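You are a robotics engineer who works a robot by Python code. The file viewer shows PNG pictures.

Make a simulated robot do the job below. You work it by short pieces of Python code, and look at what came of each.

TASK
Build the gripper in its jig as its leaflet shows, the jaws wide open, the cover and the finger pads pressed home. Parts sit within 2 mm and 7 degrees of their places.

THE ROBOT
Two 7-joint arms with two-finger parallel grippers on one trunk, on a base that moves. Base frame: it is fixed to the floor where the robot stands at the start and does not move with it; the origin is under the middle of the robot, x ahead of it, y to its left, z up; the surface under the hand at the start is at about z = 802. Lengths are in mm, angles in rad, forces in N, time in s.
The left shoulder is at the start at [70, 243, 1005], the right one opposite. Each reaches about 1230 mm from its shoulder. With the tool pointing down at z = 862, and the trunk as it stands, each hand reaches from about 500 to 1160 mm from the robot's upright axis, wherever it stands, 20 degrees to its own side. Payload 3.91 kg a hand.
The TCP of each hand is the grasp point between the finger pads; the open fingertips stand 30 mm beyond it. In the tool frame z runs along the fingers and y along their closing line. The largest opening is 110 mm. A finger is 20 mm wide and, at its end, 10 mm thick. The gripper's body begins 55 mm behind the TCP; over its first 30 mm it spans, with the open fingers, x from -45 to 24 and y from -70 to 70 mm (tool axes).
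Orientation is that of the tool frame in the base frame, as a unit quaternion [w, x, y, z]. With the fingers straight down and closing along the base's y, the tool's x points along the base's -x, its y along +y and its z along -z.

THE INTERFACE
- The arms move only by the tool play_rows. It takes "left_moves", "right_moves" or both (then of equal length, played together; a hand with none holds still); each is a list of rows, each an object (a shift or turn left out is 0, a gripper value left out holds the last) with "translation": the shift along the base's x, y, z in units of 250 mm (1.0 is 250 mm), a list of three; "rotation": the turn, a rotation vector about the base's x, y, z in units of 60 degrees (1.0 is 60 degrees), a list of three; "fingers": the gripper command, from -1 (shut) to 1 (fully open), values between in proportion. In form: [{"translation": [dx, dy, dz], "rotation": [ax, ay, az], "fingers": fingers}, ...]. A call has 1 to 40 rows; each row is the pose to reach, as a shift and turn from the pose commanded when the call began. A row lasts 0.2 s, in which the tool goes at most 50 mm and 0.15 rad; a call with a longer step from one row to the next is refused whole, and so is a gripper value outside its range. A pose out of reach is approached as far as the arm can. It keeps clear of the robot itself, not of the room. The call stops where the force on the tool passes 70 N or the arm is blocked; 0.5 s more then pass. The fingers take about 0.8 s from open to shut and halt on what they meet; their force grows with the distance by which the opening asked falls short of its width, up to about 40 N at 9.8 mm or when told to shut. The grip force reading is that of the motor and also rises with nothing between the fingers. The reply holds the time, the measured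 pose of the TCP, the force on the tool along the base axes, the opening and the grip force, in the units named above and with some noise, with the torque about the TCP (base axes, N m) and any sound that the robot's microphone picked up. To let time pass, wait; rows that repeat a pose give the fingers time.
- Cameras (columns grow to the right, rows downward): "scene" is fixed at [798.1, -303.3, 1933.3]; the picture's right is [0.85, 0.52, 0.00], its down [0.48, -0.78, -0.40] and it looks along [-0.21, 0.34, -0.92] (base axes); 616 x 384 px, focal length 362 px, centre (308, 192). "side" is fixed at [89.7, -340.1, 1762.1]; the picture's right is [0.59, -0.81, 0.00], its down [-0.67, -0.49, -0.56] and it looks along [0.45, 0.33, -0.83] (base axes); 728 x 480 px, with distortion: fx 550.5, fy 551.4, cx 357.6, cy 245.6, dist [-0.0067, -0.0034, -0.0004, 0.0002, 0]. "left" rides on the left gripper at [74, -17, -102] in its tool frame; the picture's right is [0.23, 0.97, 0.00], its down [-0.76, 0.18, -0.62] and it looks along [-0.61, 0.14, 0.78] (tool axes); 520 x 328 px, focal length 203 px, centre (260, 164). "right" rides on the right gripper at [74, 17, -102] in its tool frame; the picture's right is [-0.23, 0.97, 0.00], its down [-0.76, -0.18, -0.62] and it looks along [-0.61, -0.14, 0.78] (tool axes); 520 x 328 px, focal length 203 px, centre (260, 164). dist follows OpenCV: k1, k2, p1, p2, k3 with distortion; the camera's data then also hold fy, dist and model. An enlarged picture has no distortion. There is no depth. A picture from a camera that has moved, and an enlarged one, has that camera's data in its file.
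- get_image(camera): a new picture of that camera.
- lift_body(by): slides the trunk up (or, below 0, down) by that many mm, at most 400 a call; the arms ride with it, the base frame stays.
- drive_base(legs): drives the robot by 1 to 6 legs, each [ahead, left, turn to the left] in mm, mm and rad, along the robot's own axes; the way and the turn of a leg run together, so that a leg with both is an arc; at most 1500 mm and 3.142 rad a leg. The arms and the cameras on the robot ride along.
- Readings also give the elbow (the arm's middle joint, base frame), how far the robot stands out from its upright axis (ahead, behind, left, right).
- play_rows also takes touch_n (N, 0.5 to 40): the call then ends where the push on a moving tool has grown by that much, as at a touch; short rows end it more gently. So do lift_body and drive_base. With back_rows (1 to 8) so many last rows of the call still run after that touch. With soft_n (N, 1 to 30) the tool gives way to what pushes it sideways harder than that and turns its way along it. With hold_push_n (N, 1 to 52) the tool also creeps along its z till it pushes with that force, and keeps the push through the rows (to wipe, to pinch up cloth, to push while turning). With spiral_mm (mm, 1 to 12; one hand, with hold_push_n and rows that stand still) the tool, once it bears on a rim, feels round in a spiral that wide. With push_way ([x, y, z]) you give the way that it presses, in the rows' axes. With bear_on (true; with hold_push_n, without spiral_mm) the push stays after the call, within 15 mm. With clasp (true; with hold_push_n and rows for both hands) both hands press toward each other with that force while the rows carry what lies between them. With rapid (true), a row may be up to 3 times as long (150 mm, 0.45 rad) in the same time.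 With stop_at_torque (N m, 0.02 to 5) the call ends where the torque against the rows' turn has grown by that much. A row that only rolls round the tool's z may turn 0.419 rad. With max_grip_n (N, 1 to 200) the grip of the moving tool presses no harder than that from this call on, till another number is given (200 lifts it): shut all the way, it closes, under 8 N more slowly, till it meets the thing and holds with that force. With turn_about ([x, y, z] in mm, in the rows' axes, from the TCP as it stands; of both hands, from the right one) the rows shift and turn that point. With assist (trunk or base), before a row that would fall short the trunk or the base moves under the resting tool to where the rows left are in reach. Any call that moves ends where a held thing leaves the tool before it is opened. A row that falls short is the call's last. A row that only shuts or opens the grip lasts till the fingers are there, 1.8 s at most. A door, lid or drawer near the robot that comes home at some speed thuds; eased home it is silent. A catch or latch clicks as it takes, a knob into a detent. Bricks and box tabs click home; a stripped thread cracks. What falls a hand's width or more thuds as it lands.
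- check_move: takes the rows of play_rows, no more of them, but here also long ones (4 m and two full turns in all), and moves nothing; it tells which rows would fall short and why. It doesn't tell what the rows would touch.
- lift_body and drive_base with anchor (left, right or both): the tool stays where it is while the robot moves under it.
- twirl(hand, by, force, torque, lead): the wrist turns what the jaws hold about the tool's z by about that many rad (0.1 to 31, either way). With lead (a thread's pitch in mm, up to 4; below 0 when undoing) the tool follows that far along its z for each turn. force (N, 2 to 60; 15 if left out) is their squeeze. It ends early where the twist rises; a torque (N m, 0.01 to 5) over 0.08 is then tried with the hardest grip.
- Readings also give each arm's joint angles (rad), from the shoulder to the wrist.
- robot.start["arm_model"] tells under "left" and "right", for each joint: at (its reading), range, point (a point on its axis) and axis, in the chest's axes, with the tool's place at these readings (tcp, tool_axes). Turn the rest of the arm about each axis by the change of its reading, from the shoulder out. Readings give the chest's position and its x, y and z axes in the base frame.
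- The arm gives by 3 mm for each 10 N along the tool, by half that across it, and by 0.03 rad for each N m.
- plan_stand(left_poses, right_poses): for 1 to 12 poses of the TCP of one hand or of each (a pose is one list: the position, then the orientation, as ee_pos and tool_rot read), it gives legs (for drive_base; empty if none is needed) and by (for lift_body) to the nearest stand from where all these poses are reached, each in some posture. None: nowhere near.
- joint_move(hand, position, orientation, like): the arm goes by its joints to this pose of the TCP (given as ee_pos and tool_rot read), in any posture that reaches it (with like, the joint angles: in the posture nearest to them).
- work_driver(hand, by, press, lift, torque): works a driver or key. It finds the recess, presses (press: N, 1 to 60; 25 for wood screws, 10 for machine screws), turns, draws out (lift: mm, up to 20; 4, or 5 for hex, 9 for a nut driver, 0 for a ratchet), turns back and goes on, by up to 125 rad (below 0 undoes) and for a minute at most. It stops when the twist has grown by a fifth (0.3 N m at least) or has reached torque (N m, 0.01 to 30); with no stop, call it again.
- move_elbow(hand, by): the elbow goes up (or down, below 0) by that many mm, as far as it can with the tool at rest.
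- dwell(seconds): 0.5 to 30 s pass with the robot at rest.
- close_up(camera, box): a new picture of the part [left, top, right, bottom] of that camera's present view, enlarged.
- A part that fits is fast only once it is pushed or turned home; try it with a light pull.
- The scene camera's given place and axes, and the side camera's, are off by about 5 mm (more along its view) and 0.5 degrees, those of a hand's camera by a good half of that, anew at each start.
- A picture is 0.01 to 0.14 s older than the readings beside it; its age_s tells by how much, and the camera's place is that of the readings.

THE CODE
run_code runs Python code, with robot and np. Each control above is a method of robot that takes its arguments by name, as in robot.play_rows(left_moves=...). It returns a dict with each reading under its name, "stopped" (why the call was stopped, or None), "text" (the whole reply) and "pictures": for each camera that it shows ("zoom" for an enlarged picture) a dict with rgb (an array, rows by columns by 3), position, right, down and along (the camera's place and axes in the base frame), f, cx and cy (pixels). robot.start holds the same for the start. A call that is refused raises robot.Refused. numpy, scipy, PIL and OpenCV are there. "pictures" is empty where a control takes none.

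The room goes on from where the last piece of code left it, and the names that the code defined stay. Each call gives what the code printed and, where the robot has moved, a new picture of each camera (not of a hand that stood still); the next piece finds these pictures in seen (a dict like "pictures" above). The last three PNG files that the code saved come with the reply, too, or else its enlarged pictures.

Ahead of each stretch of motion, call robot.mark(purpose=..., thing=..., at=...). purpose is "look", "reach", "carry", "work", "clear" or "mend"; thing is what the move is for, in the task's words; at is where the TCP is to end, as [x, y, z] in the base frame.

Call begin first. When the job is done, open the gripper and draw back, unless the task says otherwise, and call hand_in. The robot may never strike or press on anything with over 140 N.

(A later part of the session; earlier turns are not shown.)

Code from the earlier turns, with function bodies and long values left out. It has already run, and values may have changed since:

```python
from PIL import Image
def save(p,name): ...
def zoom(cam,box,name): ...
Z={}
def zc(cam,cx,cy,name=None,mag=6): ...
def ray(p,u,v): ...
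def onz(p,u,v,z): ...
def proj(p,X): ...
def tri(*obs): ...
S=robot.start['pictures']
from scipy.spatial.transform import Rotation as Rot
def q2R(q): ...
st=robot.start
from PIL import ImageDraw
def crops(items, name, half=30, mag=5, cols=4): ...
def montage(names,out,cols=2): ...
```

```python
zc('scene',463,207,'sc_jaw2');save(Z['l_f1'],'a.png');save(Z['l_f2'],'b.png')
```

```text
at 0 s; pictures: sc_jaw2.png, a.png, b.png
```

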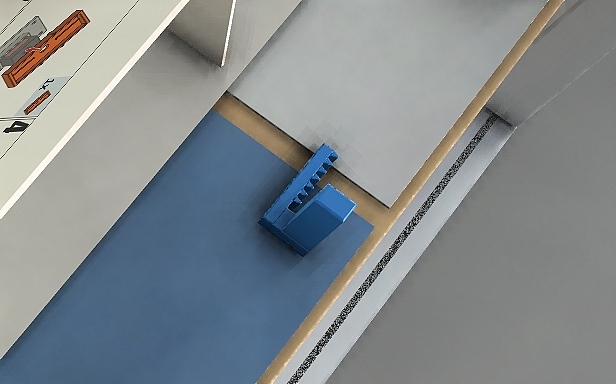

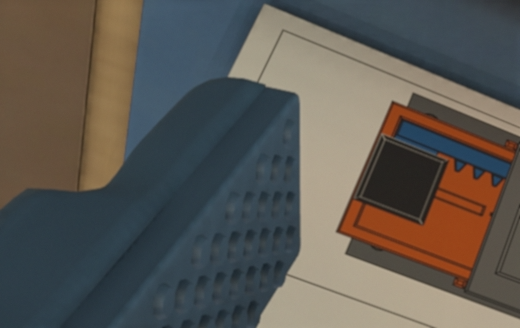

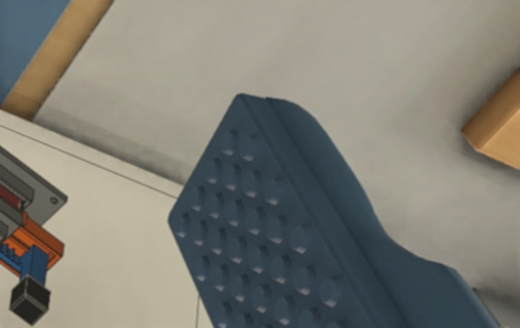

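```python
from scipy.optimize import least_squares
PAR={};PRI={}
def par(n,v,s): PAR[n]=float(v);PRI[n]=(float(v),s)
for c,(sp,sr) in dict(side=(4,0.007),scene=(4,0.007),left=(2.2,0.004),right=(2.2,0.004)).items():
    for i in range(3):
        par(f'{c}_t{i}',0,sp*(1.5 if i==2 else 1)); par(f'{c}_r{i}',0,sr)
def camof(n): return {'sd':'side','sc':'scene','l':'left','r':'right'}[n.split('_')[0]]
def cor(n,P=None):
    P=PAR if P is None else P
    p=Z[n];c=camof(n)
    Rn=np.array([p['right'],p['down'],p['along']],float).T
    U,_,Vt=np.linalg.svd(Rn);Rn=U@Vt
    R=Rn@Rot.from_rotvec([P[f'{c}_r{i}'] for i in range(3)]).as_matrix()
    pos=np.array(p['position'],float)+Rn@np.array([P[f'{c}_t{i}'] for i in range(3)])
    g=p.get('grp')
    if g is not None and g+'_t0' in P:
        pos=pos+np.array([P[f'{g}_t{i}'] for i in range(3)])
        R=Rot.from_rotvec([P[f'{g}_r{i}'] for i in range(3)]).as_matrix()@R
    return dict(position=pos,right=R[:,0],down=R[:,1],along=R[:,2],f=p['f'],cx=p['cx'],cy=p['cy'])
def Rz(a): c,s=np.cos(a),np.sin(a); return np.array([[c,-s,0],[s,c,0],[0,0,1.]])
def ev(e,P): return eval(e,{'np':np},P) if isinstance(e,str) else e
_cc={}
def evl(loc,P):
    if isinstance(loc,str):
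        if loc not in _cc: _cc[loc]=compile(loc,'x','eval')
        return np.array(eval(_cc[loc],{'np':np},P),float)
    return np.array(loc,float)
TOOL={}
def W(o,loc,P=None):
    P=PAR if P is None else P
    l=evl(loc,P)
    if o in TOOL:
        t,R=TOOL[o]; return t+R@l
    if o=='w': return l
    return np.array([P[o+'_x'],P[o+'_y'],P[o+'_z'] if o+'_z' in P else P['zt']])+Rz(P[o+'_a'])@l
def obj(o,x,y,a,z=None,sz=2):
    par(o+'_x',x,50);par(o+'_y',y,50);par(o+'_a',np.radians(a),0.5)
    if z is not None: par(o+'_z',z,sz)
OBS=[]
def ob(n,o,loc,u,v,s=2.0): OBS.append((n,o,loc,u,v,s))
def pt(o,X):
    for i,k in enumerate('xyz'): par(f'{o}{k}',X[i],50)
    return f'({o}x,{o}y,{o}z)'
def solve(show=3.0,free=None,obs=None):
    obs=OBS if obs is None else obs
    keys=[k for k in PAR if (free is None or free(k))]
    names=sorted(set(o[0] for o in obs))
    def res(x,full=False):
        P=dict(PAR);P.update(zip(keys,x))
        cams={n:cor(n,P) for n in names}
        r=[(proj(cams[n],W(o,loc,P))[0]-(u,v))/s for n,o,loc,u,v,s in obs]
        if full: return r
        return np.r_[np.concatenate(r),[(P[k]-PRI[k][0])/PRI[k][1] for k in keys]]
    x0=np.array([PAR[k] for k in keys])
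    sol=least_squares(res,x0,x_scale=np.array([min(PRI[k][1],0.01 if ('_r' in k or k.endswith('_a')) else 2) for k in keys]),loss='soft_l1',f_scale=2.0,max_nfev=25)
    PAR.update(zip(keys,map(float,sol.x)))
    r=res(sol.x,True)
    for o,ri in zip(obs,r):
        if np.linalg.norm(ri*o[5])>show: print('res',o[:5],ri*o[5])
    print('rms',np.sqrt(np.mean([(ri*o[5])**2 for o,ri in zip(obs,r)])))
    cov=np.linalg.inv(sol.jac.T@sol.jac)
    global SD
    SD=dict(zip(keys,np.sqrt(np.diag(cov))))
def rep(*pre):
    for p_ in pre:
        print('  '.join(f"{k}={PAR[k]*(57.296 if (k.endswith('_a') or k[-3:-1]=='_r') else 1):.2f}±{SD.get(k,0)*(57.296 if (k.endswith('_a') or k[-3:-1]=='_r') else 1):.2f}" for k in PAR if k.startswith(p_)))
par('zt',802,1.0)
TOOL['R0']=(np.array(st['right_ee_pos']),q2R(st['right_tool_rot']));TOOL['L0']=(np.array(st['left_ee_pos']),q2R(st['left_tool_rot']))
par('fw',9.5,0.7);par('fg',1,1);par('fl',30,0.7)
def F(sx,sy,op=110): return f'({sx}*fw,{sy}*({op/2}+fg),fl)'
ob('r_f1','R0',F(-1,-1),333.5,152);ob('r_f1','R0',F(1,-1),288,68);ob('r_f2','R0',F(-1,1),154,177);ob('r_f2','R0',F(1,1),154,72)
ob('l_f1','L0',F(1,-1),299,93,3);ob('l_f1','L0',F(-1,-1),300,250,3);ob('l_f2','L0',F(1,1),239,93,3);ob('l_f2','L0',F(-1,1),168,220,3)
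ob('sd_rf','R0',F(1,1),133,259);ob('sd_rf','R0',F(1,-1),508,435)
ob('sd_lf','L0',F(-1,1),242,230);ob('sd_lf','L0',F(1,1),198,263)
ob('sc_lf','L0',F(-1,-1),296,338,5)
# jig : x along its long side
obj('jig',580,-235,79.5)
for k,v in dict(j_sx=42,j_sy=24,j_sh=6,j_ox=24.5,j_oy=19,j_oh=16,j_px=50,j_py=32,j_ph=4,j_ix=20.5,j_iy=15).items(): par(k,v,4)
for (a,b),sc_,sd_ in (((1,1),(337,103),(213,96)),((1,-1),(403,166),(312,5)),((-1,-1),(286,293),(514,177)),((-1,1),(219,227),(416,275))):
    ob('sc_jig','jig',f'({a}*j_sx,{b}*j_sy,j_sh)',*sc_,1.2);ob('sd_jig','jig',f'({a}*j_sx,{b}*j_sy,j_sh)',*sd_,1.2)
for (a,b),sc_,sd_ in (((1,1),(318,130),(270,104)),((1,-1),(371,181),(349,32)),((-1,-1),(303,255),(469,135)),((-1,1),(251,203),(390,208))):
    ob('sc_jig','jig',f'({a}*j_ox,{b}*j_oy,j_oh)',*sc_);ob('sd_jig','jig',f'({a}*j_ox,{b}*j_oy,j_oh)',*sd_)
ob('sd_jig','jig','(-j_ox,j_oy,j_ph)',385,226);ob('sd_jig','jig','(j_ox,j_oy,j_ph)',265,123)
ob('sd_jig','jig','(-j_px,j_py,0)',416,313);ob('sd_jig','jig','(-j_px,-j_py,j_ph)',547,180);ob('sd_jig','jig','(j_px,j_py,j_ph)',181,98)
ob('sc_jig','jig','(j_px,j_py,j_ph)',339,83);ob('sc_jig','jig','(-j_px,j_py,j_ph)',200,228);ob('sc_jig','jig','(-j_px,-j_py,0)',289,317);ob('sc_jig','jig','(j_px,-j_py,0)',425,168)
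# servo
obj('sv',763,-84,-24)
for k,v in dict(s_l=20,s_w=14,s_h=36,s_t=50).items(): par(k,v,5)
for (a,b),sc_,sd_,l_ in (((-1,-1),(388,210),(299,124),(152,121)),((-1,1),(434,180),(255,70),(246,173)),((1,1),(480,245),(349,27),(223,258)),((1,-1),(435,277),(393,81),(133,211))):
    L=f'({a}*s_l,{b}*s_w,s_h)'
    ob('sc_jaw','sv',L,*sc_);ob('sd_jaw','sv',L,*sd_);ob('l_servo','sv',L,*l_)
ob('sd_jaw','sv','(-s_l,-s_w,0)',286,185);ob('sd_jaw','sv','(-s_l,s_w,0)',243,132);ob('sd_jaw','sv','(s_l,-s_w,0)',378,142)
ob('sc_jaw','sv','(s_l,-s_w,0)',430,288);ob('l_servo','sv','(-s_l,-s_w,0)',227,84);ob('l_servo','sv','(-s_l,s_w,0)',315,133)
ob('sc_jaw','sv','(0,0,s_t)',436,221);ob('sd_jaw','sv','(0,0,s_t)',329,53);ob('l_servo','sv','(0,0,s_t)',159,208)
# housing
obj('ho',586,-432,46.3)
for k,v in dict(h_l=55,h_w=26,h_h=20,h_f=10).items(): par(k,v,5)
for (a,b),sc_,sd_ in (((1,1),(412,98),(214,78)),((1,-1),(431,212),(374,51)),((-1,-1),(195,279),(522,404)),((-1,1),(179,162),(352,432))):
    L=f'({a}*h_l,{b}*h_w,h_h)';ob('sc_house','ho',L,*sc_);ob('sd_house','ho',L,*sd_)
ob('sc_house','ho','(0,0,h_f)',307,187);ob('sd_house','ho','(0,0,h_f)',354,247)
ob('sd_house','ho','(-h_l,h_w,0)',337,451);ob('sd_house','ho','(h_l,h_w,0)',201,97)
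# gear
obj('ge',488,-267,0);par('g_h',8,3)
ob('sc_jig','ge','(0,0,g_h)',129,154);ob('sd_jig','ge','(0,0,g_h)',302,416)
# grey mat corner, blue mat corner
L=pt('m1',(520,450,802));ob('sd_cover','w',L,260,421);ob('sc_cover','w',L,94,184);ob('l_cover','w',L,387,27)
L=pt('m2',(520,430,802));ob('sd_cover','w',L,280,441);ob('sc_cover','w',L,78,200)
L=pt('m3',(620,620,802));ob('sd_cover','w',L,110,211);ob('sc_cover','w',L,286,43)
L=pt('m4',(700,620,802));ob('sd_cover','w',L,259,127);ob('sc_cover','w',L,402,120)
PRI['m1z']=(802,1.5);PRI['m2z']=(802,1.5)
solve()
rep('side','scene','left','right','f','zt','jig','j_','sv','s_','ho','h_','ge','g_','m')
```

```text
res ('sc_lf', 'L0', '(-1*fw,-1*(55.0+fg),fl)', 296, 338) [ 0.1  -5.29]
res ('sd_house', 'ho', '(-h_l,h_w,0)', 337, 451) [-2.71  1.76]
rms 0.9825108174328263
side_t0=-0.72±2.64  side_r0=0.13±0.14  side_t1=2.12±2.50  side_r1=-0.09±0.14  side_t2=4.24±1.23  side_r2=0.13±0.06
scene_t0=-0.60±3.08  scene_r0=0.41±0.14  scene_t1=-1.23±2.82  scene_r1=0.05±0.15  scene_t2=-4.13±1.59  scene_r2=-0.11±0.12
left_t0=-2.45±0.41  left_r0=-0.09±0.15  left_t1=-2.51±0.55  left_r1=0.04±0.12  left_t2=7.71±0.95  left_r2=-0.30±0.09
right_t0=0.93±0.67  right_r0=0.01±0.22  right_t1=0.43±0.71  right_r1=0.00±0.22  right_t2=3.36±1.04  right_r2=0.09±0.15
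fw=9.77±0.14  fg=1.12±0.34  fl=29.78±0.65
zt=802.10±0.85
jig_x=577.43±0.93  jig_y=-230.44±0.48  jig_a=79.52±0.18
j_sx=42.08±0.17  j_sy=24.01±0.18  j_sh=3.77±0.81  j_ox=24.57±0.24  j_oy=18.65±0.27  j_oh=16.18±0.96  j_px=49.38±0.31  j_py=31.68±0.35  j_ph=2.71±1.03  j_ix=20.50±4.00  j_iy=15.00±4.00
sv_x=760.18±0.93  sv_y=-79.31±0.55  sv_a=-24.89±0.45
s_l=19.75±0.21  s_w=13.75±0.17  s_h=36.29±0.57  s_t=49.79±0.81
ho_x=584.22±1.09  ho_y=-426.66±0.61  ho_a=46.22±0.25
h_l=55.24±0.25  h_w=25.49±0.26  h_h=17.54±1.07  h_f=8.55±1.47
ge_x=485.21±1.13  ge_y=-262.42±0.73  ge_a=0.00±28.65
g_h=5.67±1.72
m1x=578.03±1.09  m1y=455.88±1.34  m1z=802.44±1.33  m2x=574.85±1.32  m2y=439.91±1.59  m2z=802.24±1.33  m3x=632.03±1.69  m3y=612.77±2.87  m3z=805.43±2.89  m4x=720.11±1.79  m4y=599.08±2.85  m4z=803.13±2.92
at 0 s; pictures: none, as the robot has not moved
```

```python
zc('scene',318,226,'sc_pad')
def cz(n,u,v,z): return onz(cor(n),u,v,z)
def ctri(*a): return tri(*[(cor(n),u,v) for n,u,v in a])
print('jaw1 top', [ctri(('sc_jaw',*a),('sd_jaw',*b)) for a,b in (((177,119),(177,351)),((211,116),(174,308)),((213,141),(215,307)),((179,144),(219,349)))])
print('jaw1 rack', cz('sc_jaw',236,135,810),cz('sc_jaw',249,252,810),cz('sd_jaw',336,346,810),cz('sd_jaw',220,350,810))
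print('pad1',[cz('sd_pad',*a,824) for a in ((220,119),(293,135),(276,183),(203,167))])
print('pad2',[cz('sd_cover',*a,824) for a in ((351,13),(391,17),(380,50),(337,46))])
print('cover',ctri(('sd_cover',365,342),('sc_cover',156,226),('l_cover',272,186)))
print('jaw2',cz('sc_jaw2',335,201,852),cz('sc_jaw2',262,219,810),cz('sc_jaw2',325,144,810))
R0=np.array([[-1,0,0],[0,1,0],[0,0,-1.]])
def Ry(yaw): return Rz(np.radians(yaw))@R0
LAST=dict(robot.start)
def upd(r):
    global LAST
    LAST.update({k:v for k,v in r.items() if k not in('pictures',)})
    return r
def pose(h): return np.array(LAST[h+'_ee_pos'],float),q2R(LAST[h+'_tool_rot'])
def yawof(R):
    M=R@R0.T; return np.degrees(np.arctan2(M[1,0]-M[0,1],M[0,0]+M[1,1]))
def fing(op): return float(np.clip(2*op/110-1,-1,1))
def chk(h,poses):
    p0,Rc=pose(h);y0=yawof(Rc)
    rows=[dict(translation=list((np.array(p[:3])-p0)/250),rotation=[0,0,(p[3]-y0)/60]) for p in poses]
    r=robot.check_move(**{h+'_moves':rows}); print(r['text'])
chk('right',[(760,-79,920,-25),(760,-79,852,-25),(760,-79,920,-25),(577,-230,900,-100.5),(577,-230,852,-100.5),(584,-427,900,-134),(584,-427,836,-134),(577,-230,930,-100.5)])
chk('right',[(577,-230,930,-100.5),(485,-262,900,-10),(485,-262,834,-10),(577,-230,930,-10.5),(577,-230,872,-10.5),(625,-105,930,37),(625,-105,865,37),(585,-190,960,-10.5),(585,0,900,0)])
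```

```text
jaw1 top [(array([ 623.35, -103.58,  855.06]), [0.16, 0.16]), (array([637.11, -93.45, 854.65]), [0.12, 0.12]), (array([ 644.9 , -104.06,  855.41]), [0.34, 0.34]), (array([ 631.29, -114.23,  856.32]), [0.09, 0.09])]
jaw1 rack [647.01 -86.28 810.  ] [ 684.81 -134.15  810.  ] [ 683.72 -134.34  810.  ] [ 658.99 -103.26  810.  ]
pad1 [array([630.87,  52.5 , 824.  ]), array([640.33,  27.95, 824.  ]), array([620.35,  20.95, 824.  ]), array([610.91,  45.22, 824.  ])]
pad2 [array([795.09, 601.24, 824.  ]), array([804.95, 582.47, 824.  ]), array([783.23, 569.46, 824.  ]), array([772.54, 589.26, 824.  ])]
cover (array([628.76, 431.03, 828.52]), [0.69, 0.35, 0.57])
jaw2 [1013.76  327.6   852.  ] [991.59 320.55 810.  ] [1004.44  381.66  810.  ]
every row is in reach
every row is in reach
at 0 s; pictures: scene, side, sc_pad.png
```

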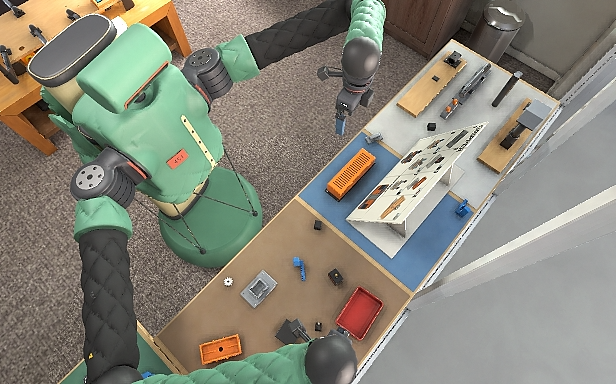

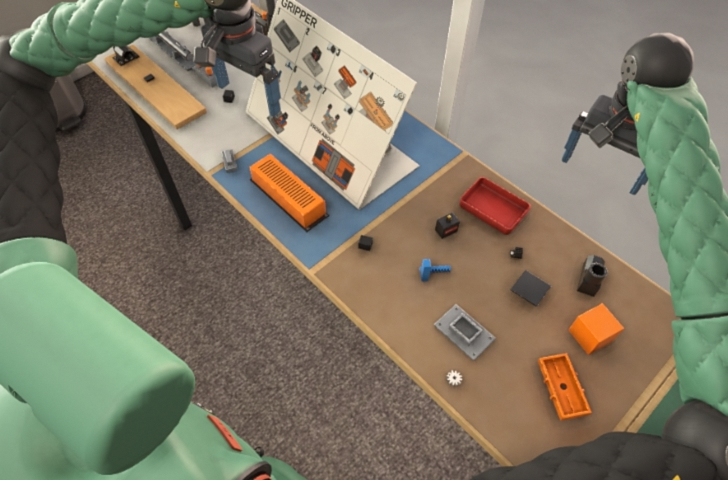

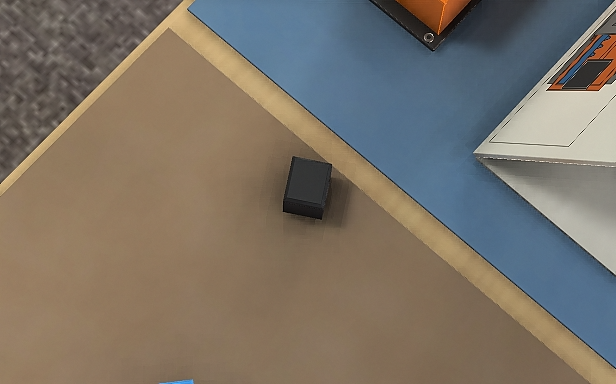

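```python
YAW={'right':0.0,'left':0.0}
OPEN={'right':110.0,'left':110.0}
def unwrap(y,ref): return y+360*np.round((ref-y)/360)
def path_rows(h,wps,vmax=45.,wmax=7.8,acc=14.,blend=35.,tilt=None,level=True):
    """wps: (x,y,z,yaw[,opening]); rounded polyline, eased; returns rows"""
    p0,Rc=pose(h);y0=unwrap(yawof(Rc),YAW[h])
    K=[np.r_[p0,y0,OPEN[h]]]
    for w in wps: K.append(np.r_[w[:4],w[4] if len(w)>4 and w[4] is not None else K[-1][4]])
    K=np.array(K,float)
    def dist(a,b): return max(np.linalg.norm(a[:3]-b[:3]),abs(a[3]-b[3])*vmax/wmax,1e-6)
    pts=[K[0]]
    for i in range(1,len(K)-1):
        a,b,c=K[i-1],K[i],K[i+1]
        f1=min(0.5,blend/dist(a,b));f2=min(0.5,blend/dist(b,c))
        A=b+(a-b)*f1;B=b+(c-b)*f2
        for t in np.linspace(0,1,12): pts.append((1-t)**2*A+2*t*(1-t)*b+t*t*B)
    pts.append(K[-1]);pts=np.array(pts)
    s=np.r_[0,np.cumsum([dist(pts[i],pts[i+1]) for i in range(len(pts)-1)])];L=s[-1]
    n=1
    while True:
        v=np.minimum(vmax,acc*np.minimum(np.arange(1,n+1),np.arange(n,0,-1)))
        if v.sum()>=L: break
        n+=1
    ss=np.cumsum(v)*L/v.sum()
    Q=np.stack([np.interp(ss,s,pts[:,k]) for k in range(5)],1)
    # residual lean of the hand is taken out along the way
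    Rt=(tilt if tilt is not None else np.eye(3))
    lean=Rot.from_matrix(Rt@Ry(y0)@Rc.T).as_rotvec() if level else np.zeros(3)
    rows=[]
    for q,si in zip(Q,ss):
        dy=np.radians(q[3]-y0)
        # lean correction in the start's frame, then the yaw
        M=Rz(dy)@Rot.from_rotvec(lean*si/L).as_matrix()
        rv=Rot.from_matrix(M).as_rotvec()
        if abs(dy)>np.pi-1e-3 and rv[2]*dy<0: a=np.linalg.norm(rv);rv=rv/a*(a-2*np.pi)
        rows.append(dict(translation=[float(x) for x in (q[:3]-p0)/250],rotation=[float(x) for x in np.degrees(rv)/60],fingers=fing(q[4])))
    return rows,K[-1]
def status(h,r=None):
    r=LAST if r is None else r
    p,R=pose(h)
    print(h,'t',r['clock'],'pos',p,'yaw %.2f'%unwrap(yawof(R),YAW[h]),'lean',np.degrees(-R[:2,2]),'F',np.array(r[h+'_contact_force']),'T',np.array(r[h+'_ft_torque']),'open',r[h+'_opening'],'grip',r[h+'_finger_force'],'stopped',r['stopped'])
def go(h,wps,kw={},verbose=False,**k):
    rows,end=path_rows(h,wps,**k)
    assert len(rows)<=40,len(rows)
    r=upd(robot.play_rows(**{h+'_moves':rows},**kw))
    YAW[h]=unwrap(yawof(pose(h)[1]),end[3]);OPEN[h]=end[4]
    status(h)
    if verbose: print(r['text'])
    return r
robot.mark(purpose='reach',thing='servo',at=[760,-79,852])
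r=go('right',[(760,-79,905,-25,56)],verbose=True)
```

```text
right t 3.0 pos [760.2 -79.  906.4] yaw -24.71 lean [0.05 0.22] F [ 1.2 -0.6  0.7] T [ 0.    0.03 -0.01] open 56.0 grip 0.0 stopped None
clock: 3.0
left_ee_pos: [585.9, 262.4, 1139.8]
left_tool_rot: [-0.001, 0.0, 1.0, 0.0]
left_contact_force: [0.5, -0.6, -0.6]
left_ft_torque: [0.0, 0.02, 0.03]
left_opening: 110.2
left_finger_force: 0.0
left_joint angles: [1.838, 0.967, -1.189, 2.056, -1.127, 2.009, -1.922]
left_elbow: [393.2, 669.5, 1108.4]
right_ee_pos: [760.2, -79.0, 906.4]
right_tool_rot: [0.0, 0.214, 0.977, -0.002]
right_contact_force: [1.2, -0.6, 0.7]
right_ft_torque: [0.0, 0.03, -0.01]
right_opening: 56.0
right_finger_force: 0.0
right_joint angles: [1.684, 0.62, -1.536, 1.798, -1.466, 1.646, -1.525]
right_elbow: [528.8, -526.1, 1060.8]
right joints allow a turn about the tool's z of: [4.538, -1.396]
trunk travel left (down, up): [-450.0, 490.0]
robot x, y, heading: [-2.6, -1.3, -0.001]
stands out: [816.0, 270.0, 760.0, 604.0]
chest position: [9.6, 1.5, 1004.6]
chest axes: [[1.0, 0.0001, -0.0095], [-0.0001, 1.0, -0.0013], [0.0095, 0.0013, 1.0]]
at 3 s; pictures: scene, right, side
```

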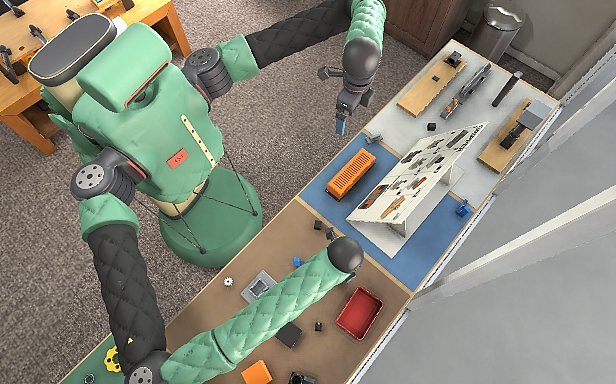

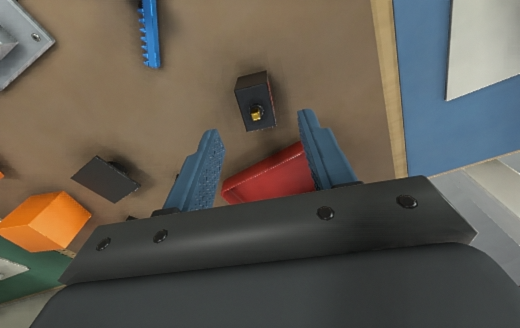

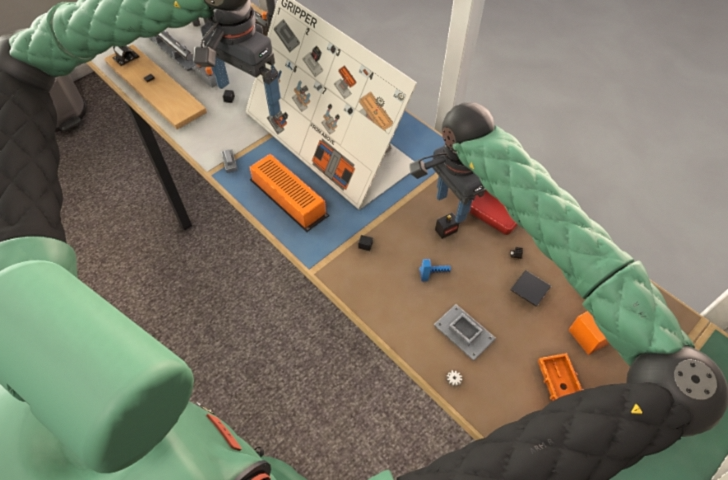

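```python
MOUNT={}
def mount(h):
    p=S[h];t=np.array(st[h+'_ee_pos']);R=q2R(st[h+'_tool_rot'])
    return np.array([74,17 if h=='right' else -17,-102.])
def snap(h,g,items,extra=3):
    ps=[];rs=[];tp=[];tq=[];op=[]
    for it in list(items)+[None]*extra:
        if it is None:
            r=robot.get_image(camera=h);p=r['pictures'][h]
        else:
            n,cx,cy=it[:3];mag=it[3] if len(it)>3 else 6
            Wd,Hd=520,328;w=Wd/mag;hh=Hd/mag
            l=min(max(cx-w/2,0),Wd-w);t=min(max(cy-hh/2,0),Hd-hh)
            r=robot.close_up(camera=h,box=[int(round(l)),int(round(t)),int(round(l+w)),int(round(t+hh))]);p=r['pictures']['zoom'];Z[n]=dict(p)
        ps.append(p['position']);rs.append(np.array([p['right'],p['down'],p['along']]).T)
        if h+'_ee_pos' in r: tp.append(r[h+'_ee_pos']);tq.append(q2R(r[h+'_tool_rot']));op.append(r[h+'_opening'])
    pm=np.mean(ps,0);Rm=Rot.from_matrix(np.array(rs)).mean().as_matrix()
    print('cam pos sd',np.std(ps,0),'n tool',len(tp))
    for it in items:
        Z[it[0]].update(position=pm,right=Rm[:,0],down=Rm[:,1],along=Rm[:,2],grp=g); save(Z[it[0]],it[0]+'.png')
    return pm,Rm,tp,tq
o=snap('right','g1',[('r_1sv',256,102,4),('r_1jaw',150,35,4),('r_1jig',40,35,4)])
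print(o[2]);
r=robot.close_up(camera='right',box=[200,80,280,130]);print(r.keys(),r['text'])
montage(['r_1sv','r_1jaw','r_1jig'],'m.png')
zc('side',450,205,'sd_1')
```

```text
cam pos sd [0. 0. 0.] n tool 0
[]
dict_keys(['stopped', 'text', '6.50 times; it has an f, cx and cy of its own', 'pictures']) 6.50 times; it has an f, cx and cy of its own
at 3 s; pictures: r_1jig.png, m.png, sd_1.png
```

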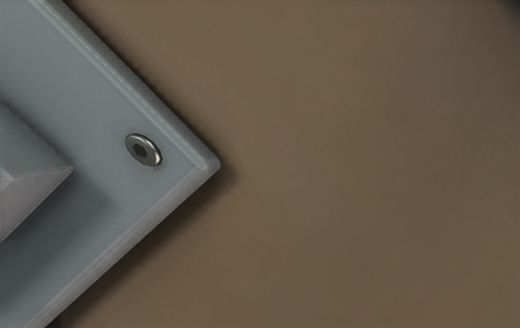

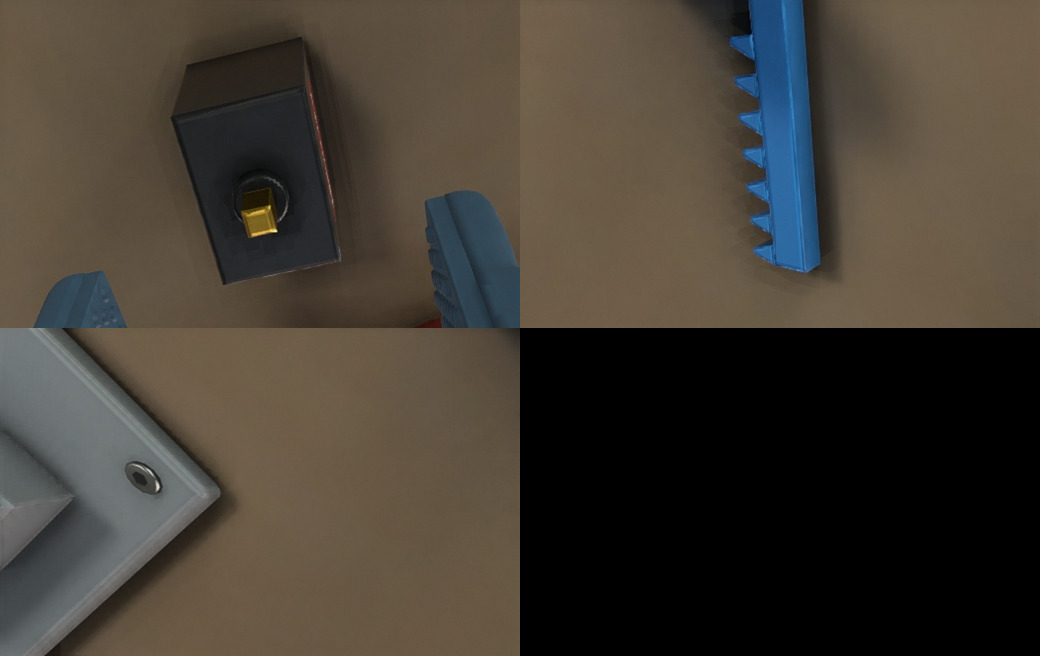

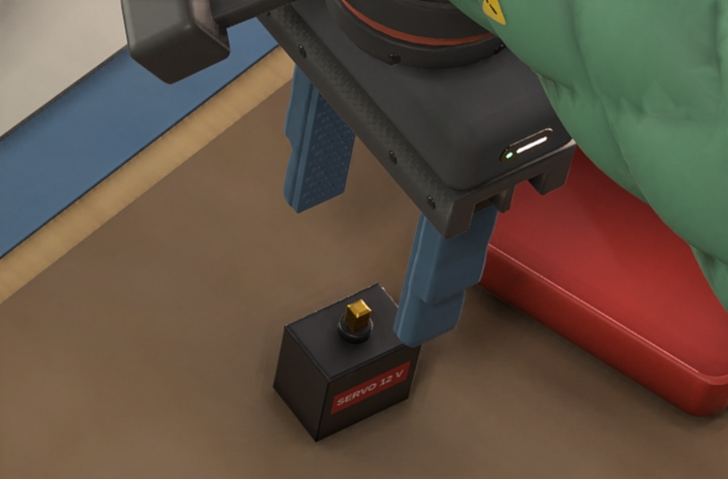

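```python
def toolof(n):
    # tool pose that goes with a hand camera's picture
    p=Z[n];h=camof(n)
    Rc=np.array([p['right'],p['down'],p['along']],float).T
    s=1 if h=='right' else -1
    a=np.array([-74,-17*s,102.]) ; 
    Rm=MOUNT[h]
    R=Rc@Rm.T;U,_,Vt=np.linalg.svd(R);R=U@Vt
    return np.array(p['position'])-R@np.array([74,17*s,-102.]),R
for h in ('left','right'):
    s=1 if h=='right' else -1
    p=S[h];Rc=np.array([p['right'],p['down'],p['along']],float).T
    print(h,np.round(q2R(st[h+'_tool_rot']).T@Rc,4).tolist(),q2R(st[h+'_tool_rot']).T@(np.array(p['position'])-st[h+'_ee_pos']))
p=Z['r_1sv'];Rc=np.array([p['right'],p['down'],p['along']],float).T
print(np.round(pose('right')[1].T@Rc,4).tolist(),pose('right')[1].T@(p['position']-pose('right')[0]))
def grp(g,st_=0.25,sr=0.001):
    for i in range(3): par(f'{g}_t{i}',0,st_);par(f'{g}_r{i}',0,sr)
TOOL['R1']=pose('right')
grp('g1')
for L,uv in (('(-s_l,-s_w,s_h)',(171,117)),('(-s_l,s_w,s_h)',(304,88)),('(s_l,s_w,s_h)',(341,261)),('(s_l,-s_w,s_h)',(223,285)),('(-s_l,-s_w,0)',(187,65)),('(-s_l,s_w,0)',(303,37)),('(0,0,s_t)',(260,221))): ob('r_1sv','sv',L,*uv,1.5)
ob('r_1jig','jig','(j_sx,-j_sy,j_sh)',142,150,1.5);ob('r_1jig','jig','(j_px,-j_py,0)',222,165,3);ob('r_1jig','jig','(j_ox,-j_oy,j_ph)',74,169)
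ob('r_1sv','R1',F(1,1,56),425,200);ob('r_1sv','R1',F(1,-1,56),103,271)
ob('sd_1','R1',F(1,1,56),299,212);ob('sd_1','R1',F(-1,1,56),345,190)
solve()
rep('side','scene','left','right','f','zt','jig','j_','sv','s_','ho','h_','ge','g_','g1')
```

```text
left [[0.2276, -0.7603, -0.6085], [0.9738, 0.1785, 0.141], [0.0014, -0.6246, 0.781]] [  74.61  -16.69 -103.78]
right [[-0.2266, -0.7612, -0.6077], [0.974, -0.1769, -0.1416], [0.0002, -0.6239, 0.7815]] [  74.51   17.   -102.45]
[[-0.2288, -0.7609, -0.6071], [0.9735, -0.1783, -0.1434], [0.0009, -0.6238, 0.7815]] [  73.16   16.21 -101.13]
res ('sc_lf', 'L0', '(-1*fw,-1*(55.0+fg),fl)', 296, 338) [ 3.5  -5.17]
res ('sc_house', 'ho', '(1*h_l,1*h_w,h_h)', 412, 98) [-0.9   3.29]
res ('sc_house', 'ho', '(-1*h_l,1*h_w,h_h)', 179, 162) [2.1  2.24]
res ('sc_house', 'ho', '(0,0,h_f)', 307, 187) [2.31 2.02]
res ('sd_house', 'ho', '(-h_l,h_w,0)', 337, 451) [-3.83  2.63]
res ('sd_house', 'ho', '(h_l,h_w,0)', 201, 97) [-2.31  3.33]
res ('r_1sv', 'R1', '(1*fw,1*(28.0+fg),fl)', 425, 200) [ 3.27 -1.24]
rms 1.1636496358583737
side_t0=-1.50±2.34  side_r0=-0.15±0.11  side_t1=-2.06±2.05  side_r1=-0.06±0.12  side_t2=3.58±1.03  side_r2=0.19±0.05
scene_t0=-0.26±3.08  scene_r0=0.41±0.14  scene_t1=-1.58±2.83  scene_r1=-0.07±0.15  scene_t2=-2.95±1.50  scene_r2=0.02±0.11
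left_t0=-1.70±0.30  left_r0=0.20±0.12  left_t1=-2.05±0.51  left_r1=-0.21±0.08  left_t2=8.04±0.83  left_r2=-0.29±0.09
right_t0=1.20±0.55  right_r0=-0.02±0.19  right_t1=-0.07±0.62  right_r1=-0.06±0.18  right_t2=3.62±0.86  right_r2=0.18±0.11
fw=9.74±0.13  fg=1.08±0.26  fl=30.27±0.61
zt=803.08±0.78
jig_x=575.11±0.51  jig_y=-231.25±0.37  jig_a=79.49±0.18
j_sx=41.96±0.16  j_sy=23.91±0.17  j_sh=4.85±0.59  j_ox=24.50±0.23  j_oy=18.68±0.24  j_oh=17.10±0.87  j_px=49.32±0.29  j_py=31.59±0.29  j_ph=3.72±0.71  j_ix=20.50±4.00  j_iy=15.00±4.00
sv_x=757.61±0.39  sv_y=-80.59±0.27  sv_a=-25.06±0.29
s_l=19.70±0.15  s_w=13.79±0.11  s_h=36.38±0.49  s_t=49.75±0.63
ho_x=581.91±0.74  ho_y=-427.17±0.53  ho_a=46.20±0.25
h_l=55.13±0.25  h_w=25.37±0.26  h_h=18.62±1.03  h_f=9.54±1.46
ge_x=483.13±0.85  ge_y=-263.03±0.68  ge_a=0.00±28.65
g_h=6.52±1.65
g1_t0=-0.04±0.21  g1_r0=0.06±0.06  g1_t1=0.52±0.29  g1_r1=0.00±0.05  g1_t2=-0.06±0.24  g1_r2=0.01±0.05
at 3 s; pictures: none, as the robot has not moved
```

```python
for i in range(3):
    r=robot.get_image(camera='left');p=r['pictures']['left'];print(r.keys(),p['position'],p['age_s'])
    r=robot.get_image(camera='right');p=r['pictures']['right'];print(p['position'])
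print(S['left']['position'],seen['right']['position'] if 'right' in seen else None)
r=robot.check_move(right_moves=[dict(translation=[0,0,-0.2])]);print(r.keys(),r['text'])
```

```text
dict_keys(['stopped', 'text', 'taken', 'pictures']) [ 512.6  246.2 1241.6] 0.046
[ 700.6  -33.3 1007.4]
dict_keys(['stopped', 'text', 'taken', 'pictures']) [ 512.6  246.2 1241.6] 0.046
[ 700.6  -33.3 1007.4]
dict_keys(['stopped', 'text', 'taken', 'pictures']) [ 512.6  246.2 1241.6] 0.046
[ 700.6  -33.3 1007.4]
[ 511.4  245.1 1243.7] [ 700.6  -33.3 1007.4]
dict_keys(['stopped', 'text', 'every row is in reach', 'pictures']) every row is in reach
at 3 s; pictures: scene, side
```

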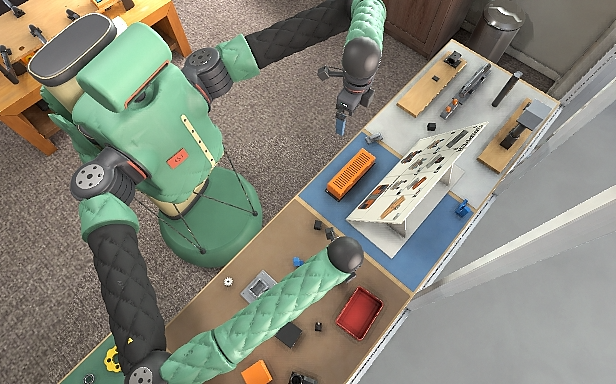

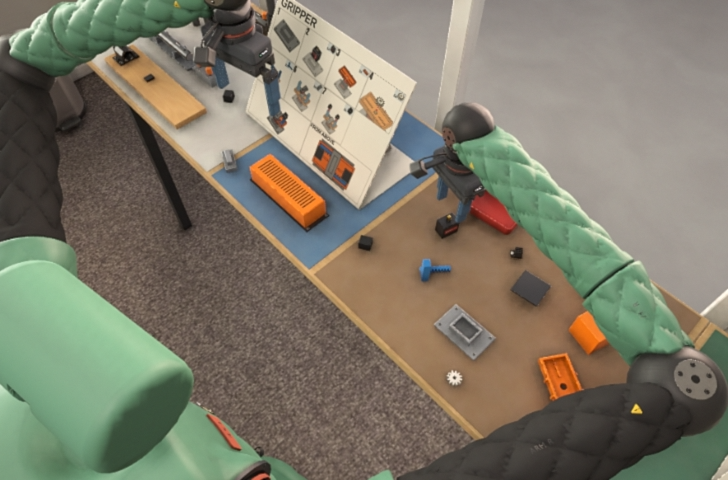

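```python
def mk(s):
    a=np.array([-0.6078,-0.142*s,0.7813]);a/=np.linalg.norm(a)
    r=np.array([-0.2275*s,0.9738,0]);r-=a*(r@a);r/=np.linalg.norm(r)
    return np.array([74,17*s,-102.]),np.array([r,np.cross(a,r),a]).T
MOUNT={'right':mk(1),'left':mk(-1)}
print(MOUNT)
for k in [k for k in PAR if k.startswith('g1_')]: PAR.pop(k);PRI.pop(k)
def toolpose(g,P=None):
    P=PAR if P is None else P
    t,R=TOOL[g]
    if g+'_t0' in P:
        t=t+np.array([P[f'{g}_t{i}'] for i in range(3)]);R=Rot.from_rotvec([P[f'{g}_r{i}'] for i in range(3)]).as_matrix()@R
    return t,R
def cor(n,P=None):
    P=PAR if P is None else P
    p=Z[n];c=camof(n)
    if c in MOUNT:
        t,Rt=toolpose(p['grp'],P);m,Rm=MOUNT[c];Rn=Rt@Rm;pn=t+Rt@m
    else:
        Rn=np.array([p['right'],p['down'],p['along']],float).T
        U,_,Vt=np.linalg.svd(Rn);Rn=U@Vt;pn=np.array(p['position'],float)
    R=Rn@Rot.from_rotvec([P[f'{c}_r{i}'] for i in range(3)]).as_matrix()
    pos=pn+Rn@np.array([P[f'{c}_t{i}'] for i in range(3)])
    return dict(position=pos,right=R[:,0],down=R[:,1],along=R[:,2],f=p['f'],cx=p['cx'],cy=p['cy'])
HELD={}  # object name -> tool group it is fixed to, and name of its pose parameters
def W(o,loc,P=None):
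    P=PAR if P is None else P
    l=evl(loc,P)
    if o in TOOL:
        t,R=toolpose(o,P); return t+R@l
    if o=='w': return l
    if '@' in o:   # held part: pose in the (level, z up) hand frame
        n,g=o.split('@');t,R=toolpose(g,P)
        M=Rz(P[n+'_a'])
        if n+'_r0' in P: M=Rot.from_rotvec([P[n+'_r0'],P[n+'_r1'],0]).as_matrix()@M
        return t+R@R0.T@(np.array([P[n+'_x'],P[n+'_y'],P[n+'_z']])+M@l)
    return np.array([P[o+'_x'],P[o+'_y'],P[o+'_z'] if o+'_z' in P else P['zt']])+Rz(P[o+'_a'])@l
def newtool(h,g):
    TOOL[g]=pose(h);grp(g,0.25,0.001)
for g in ('R0','L0','R1'): grp(g,0.25,0.001)
for n in Z:
    if n.startswith('l_'): Z[n]['grp']='L0'
    if n.startswith('r_f') or n=='r_tray': Z[n]['grp']='R0'
    if n.startswith('r_1'): Z[n]['grp']='R1'
def snap(h,g,items):
    if g not in TOOL: newtool(h,g)
    for it in items:
        n,cx,cy=it[:3];zc(h,cx,cy,n,mag=it[3] if len(it)>3 else 6);Z[n]=dict(Z[n]);Z[n]['grp']=g
solve()
rep('side','scene','left','right','f','zt','jig','j_','sv','s_','ho','h_','ge','g_','R1')
```

```text
{'right': (array([  74.,   17., -102.]), array([[-0.23, -0.76, -0.61],
       [ 0.97, -0.18, -0.14],
       [ 0.  , -0.62,  0.78]])), 'left': (array([  74.,  -17., -102.]), array([[ 0.23, -0.76, -0.61],
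       [ 0.97,  0.18,  0.14],
       [-0.  , -0.62,  0.78]]))}
res ('sc_lf', 'L0', '(-1*fw,-1*(55.0+fg),fl)', 296, 338) [ 3.15 -4.76]
res ('sc_house', 'ho', '(1*h_l,1*h_w,h_h)', 412, 98) [-0.81  3.2 ]
res ('sc_house', 'ho', '(-1*h_l,1*h_w,h_h)', 179, 162) [2.31 2.11]
res ('sc_house', 'ho', '(0,0,h_f)', 307, 187) [2.45 1.88]
res ('sd_house', 'ho', '(-h_l,h_w,0)', 337, 451) [-3.84  2.8 ]
res ('sd_house', 'ho', '(h_l,h_w,0)', 201, 97) [-2.32  3.49]
rms 1.0954559828636317
side_t0=-0.98±2.36  side_r0=-0.10±0.11  side_t1=-1.04±2.14  side_r1=-0.09±0.12  side_t2=3.84±1.16  side_r2=0.18±0.06
scene_t0=-0.18±3.08  scene_r0=0.41±0.14  scene_t1=-1.73±2.83  scene_r1=-0.07±0.15  scene_t2=-3.21±1.57  scene_r2=0.01±0.11
left_t0=-1.38±0.35  left_r0=0.14±0.13  left_t1=-1.47±0.53  left_r1=-0.23±0.10  left_t2=6.48±0.82  left_r2=-0.34±0.10
right_t0=0.83±0.52  right_r0=-0.07±0.19  right_t1=-0.36±0.62  right_r1=0.02±0.17  right_t2=3.52±0.85  right_r2=0.19±0.11
fw=9.76±0.13  fg=1.02±0.25  fl=30.31±0.61
zt=803.07±0.78
jig_x=575.09±0.54  jig_y=-231.16±0.42  jig_a=79.50±0.18
j_sx=41.95±0.17  j_sy=23.89±0.17  j_sh=5.08±0.59  j_ox=24.49±0.23  j_oy=18.69±0.24  j_oh=17.27±0.87  j_px=49.28±0.29  j_py=31.54±0.29  j_ph=3.97±0.71  j_ix=20.50±4.00  j_iy=15.00±4.00
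sv_x=757.77±0.44  sv_y=-80.30±0.31  sv_a=-25.04±0.29
s_l=19.80±0.15  s_w=13.83±0.12  s_h=36.29±0.49  s_t=49.66±0.63
ho_x=581.95±0.78  ho_y=-426.99±0.58  ho_a=46.20±0.25
h_l=55.11±0.26  h_w=25.36±0.26  h_h=18.70±1.04  h_f=9.62±1.46
ge_x=483.17±0.88  ge_y=-262.95±0.71  ge_a=-0.00±28.65
g_h=6.65±1.65
R1_t0=0.18±0.26  R1_r0=0.01±0.06  R1_t1=0.07±0.23  R1_r1=-0.02±0.06  R1_t2=-0.02±0.24  R1_r2=-0.01±0.06
at 3 s; pictures: none, as the robot has not moved
```

```python
def grip(h,wps,maxn=200,extra=1,**k):
    rows,end=path_rows(h,wps,**k)
    last=dict(rows[-1]);rows+= [dict(last) for _ in range(extra)]
    last=dict(last);last['fingers']=-1.0;rows.append(last)
    r=upd(robot.play_rows(**{h+'_moves':rows},max_grip_n=maxn))
    YAW[h]=unwrap(yawof(pose(h)[1]),end[3]);OPEN[h]=0
    status(h);return r
r=grip('right',[(757.8,-80.3,853.5,-25.0,44)],acc=9)
snap('right','R2',[('r_2sv',258,140,3)])
zc('side',450,215,'sd_2')
```

```text
right t 5.0 pos [756.7 -81.7 854. ] yaw -25.29 lean [0.14 0.09] F [-0.6 -1.2  1.2] T [-0.02  0.01 -0.03] open 27.1 grip 39.9 stopped None
at 5 s; pictures: scene, right, side, r_2sv.png, sd_2.png
```

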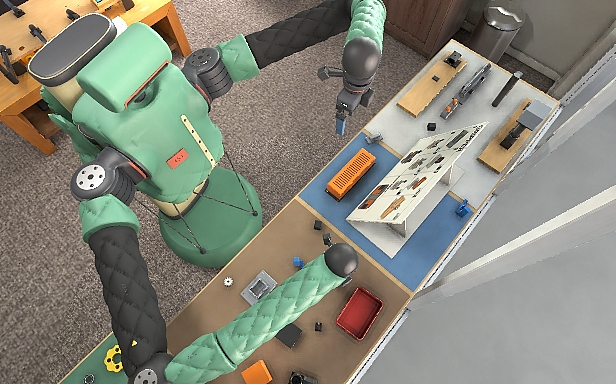

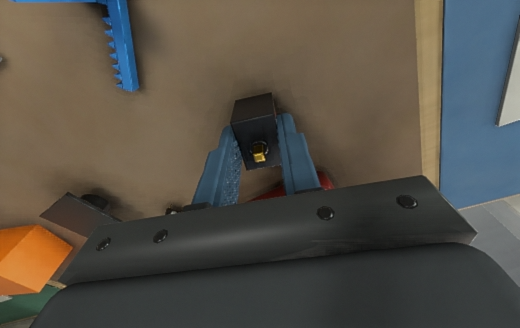

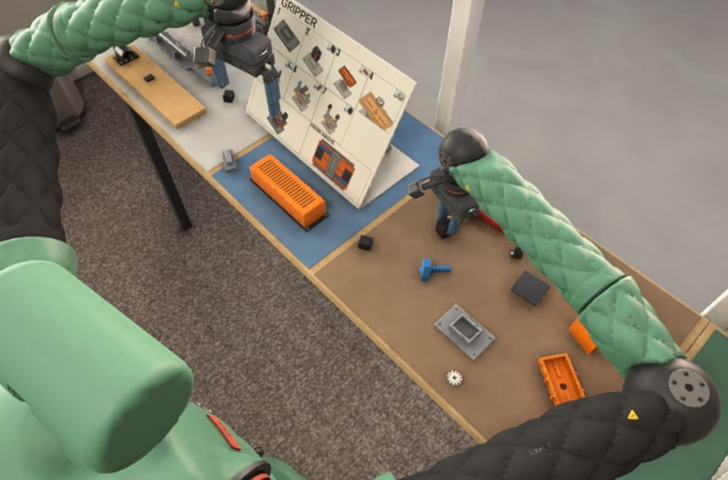

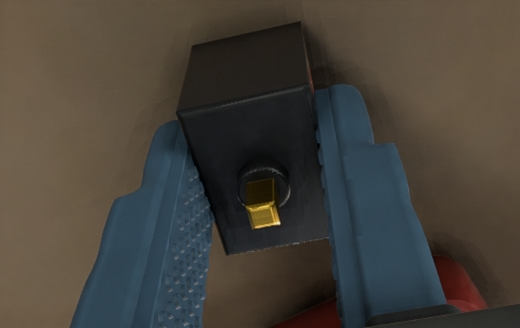

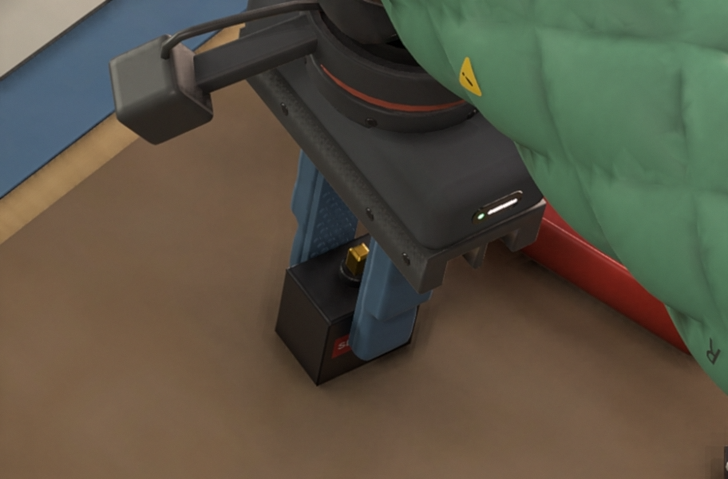

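```python
def held(n,x,y,z,a=0,sy=0.4,sa=0.01,sz=10,tilt=None):
    par(n+'_x',x,10);par(n+'_y',y,sy);par(n+'_z',z,sz);par(n+'_a',np.radians(a),sa)
    if tilt: par(n+'_r0',0,0.005);par(n+'_r1',0,tilt)
held('hsv',0,0,803-854,sz=0.8)
for L,uv in (('(-s_l,-s_w,s_h)',(177,113)),('(-s_l,s_w,s_h)',(312,85)),('(s_l,-s_w,s_h)',(226,254)),('(-s_l,-s_w,0)',(193,46)),('(-s_l,s_w,0)',(301,22)),('(0,0,s_t)',(264,215))): ob('r_2sv','hsv@R2',L,*uv,1.5)
for L,uv in (('(-s_l,-s_w,0)',(318,386)),('(-s_l,s_w,0)',(275,333)),('(-s_l,s_w,s_h)',(287,270)),('(-s_l,-s_w,s_h)',(331,324)),('(0,0,s_t)',(360,253))): ob('sd_2','hsv@R2',L,*uv,1.5)
solve()
rep('right','f','zt','jig','j_','sv','s_','hsv')
print(W('hsv@R2',(0,0,0)))
def target(hn,X,yaw_obj):
    # TCP pose that puts the held part's origin at X with the given yaw
    yaw=yaw_obj-np.degrees(PAR[hn+'_a'])
    p=np.array(X)-Rz(np.radians(yaw))@np.array([PAR[hn+'_x'],PAR[hn+'_y'],PAR[hn+'_z']])
    return np.r_[p,yaw]
JA=np.degrees(PAR['jig_a'])
T=target('hsv',W('jig',(0,0,4)),JA-180);print(T)
robot.mark(purpose='carry',thing='servo',at=[float(x) for x in T[:3]])
r=go('right',[(756.7,-81.7,925,-27),(620,-200,925,T[3]+4),(T[0],T[1],T[2]+38,T[3])])
snap('right','R3',[('r_3jig',258,105,3)])
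zc('side',465,325,'sd_3')
```

```text
res ('sc_lf', 'L0', '(-1*fw,-1*(55.0+fg),fl)', 296, 338) [ 3.21 -5.05]
res ('sc_house', 'ho', '(1*h_l,1*h_w,h_h)', 412, 98) [-0.79  3.2 ]
res ('sc_house', 'ho', '(-1*h_l,1*h_w,h_h)', 179, 162) [2.27 2.04]
res ('sc_house', 'ho', '(0,0,h_f)', 307, 187) [2.42 1.86]
res ('sd_house', 'ho', '(-h_l,h_w,0)', 337, 451) [-3.74  2.72]
res ('sd_house', 'ho', '(h_l,h_w,0)', 201, 97) [-2.3   3.43]
rms 1.091484642649079
right_t0=0.73±0.49  right_r0=-0.09±0.18  right_t1=-0.44±0.57  right_r1=0.06±0.16  right_t2=3.65±0.76  right_r2=0.18±0.11
fw=9.76±0.13  fg=0.98±0.24  fl=30.32±0.57
zt=803.09±0.66
jig_x=575.38±0.51  jig_y=-231.13±0.40  jig_a=79.49±0.18
j_sx=41.94±0.17  j_sy=23.90±0.17  j_sh=5.04±0.57  j_ox=24.48±0.23  j_oy=18.70±0.24  j_oh=17.20±0.86  j_px=49.27±0.29  j_py=31.55±0.29  j_ph=3.91±0.70  j_ix=20.50±4.00  j_iy=15.00±4.00
sv_x=757.89±0.43  sv_y=-80.28±0.29  sv_a=-25.01±0.29
s_l=19.72±0.13  s_w=13.87±0.10  s_h=36.45±0.39  s_t=49.83±0.48
hsv_x=0.60±0.40  hsv_y=0.06±0.20  hsv_z=-51.01±0.60  hsv_a=-0.42±0.36
[757.01 -81.96 802.9 ]
[ 575.43 -230.54  858.1  -100.08]
right t 9.0 pos [ 576.  -229.1  894.3] yaw -99.98 lean [-0.24  0.1 ] F [ 0.  -0.7  0. ] T [-0.01  0.01  0.  ] open 27.1 grip 39.9 stopped None
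at 9 s; pictures: scene, right, side, r_3jig.png, sd_3.png
```

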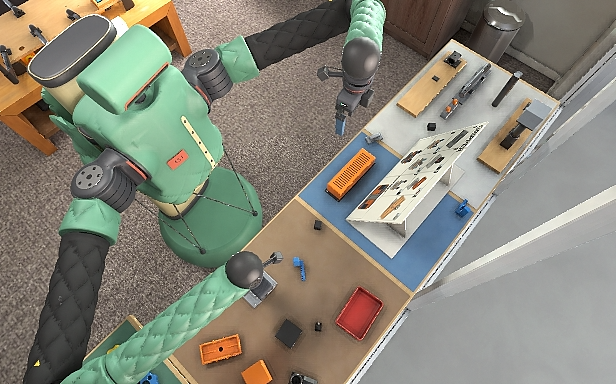

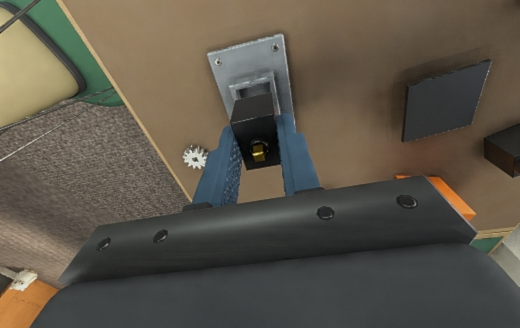

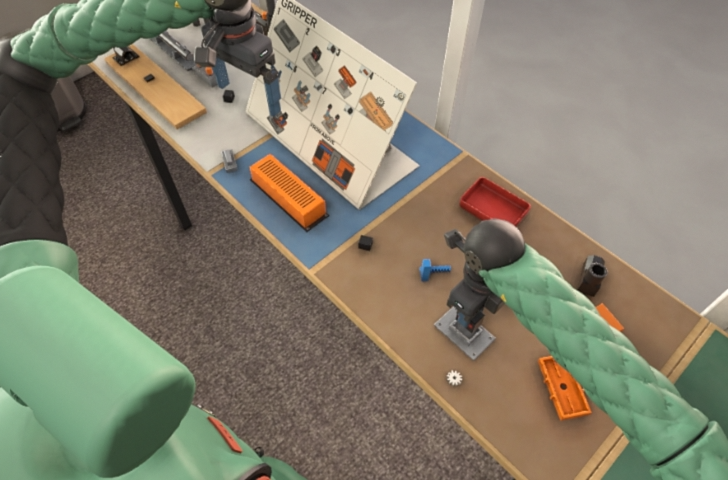

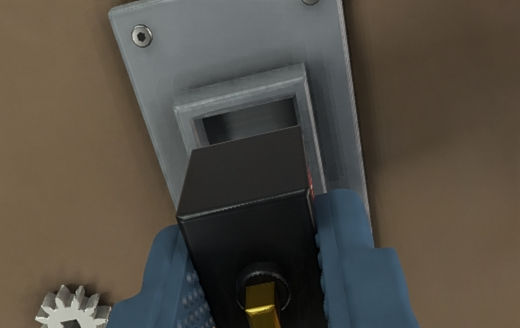

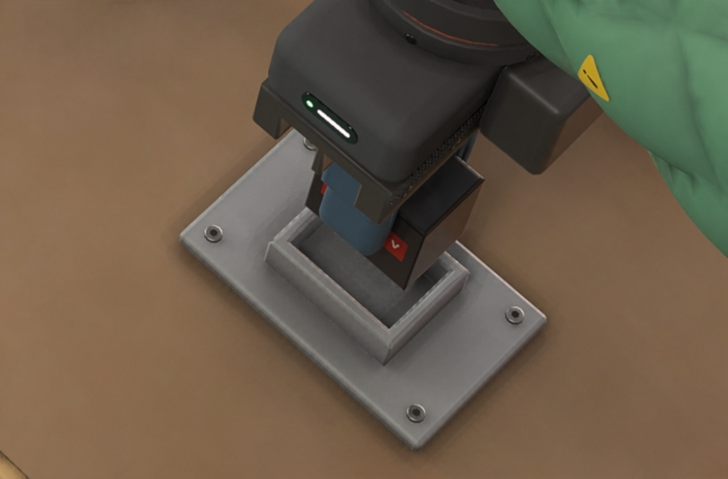

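```python
snap('right','R3',[('r_3a',250,60,6),('r_3b',252,95,6),('r_3g',197,158,6)])
```

```text
at 9 s; pictures: r_3a.png, r_3b.png, r_3g.png
```

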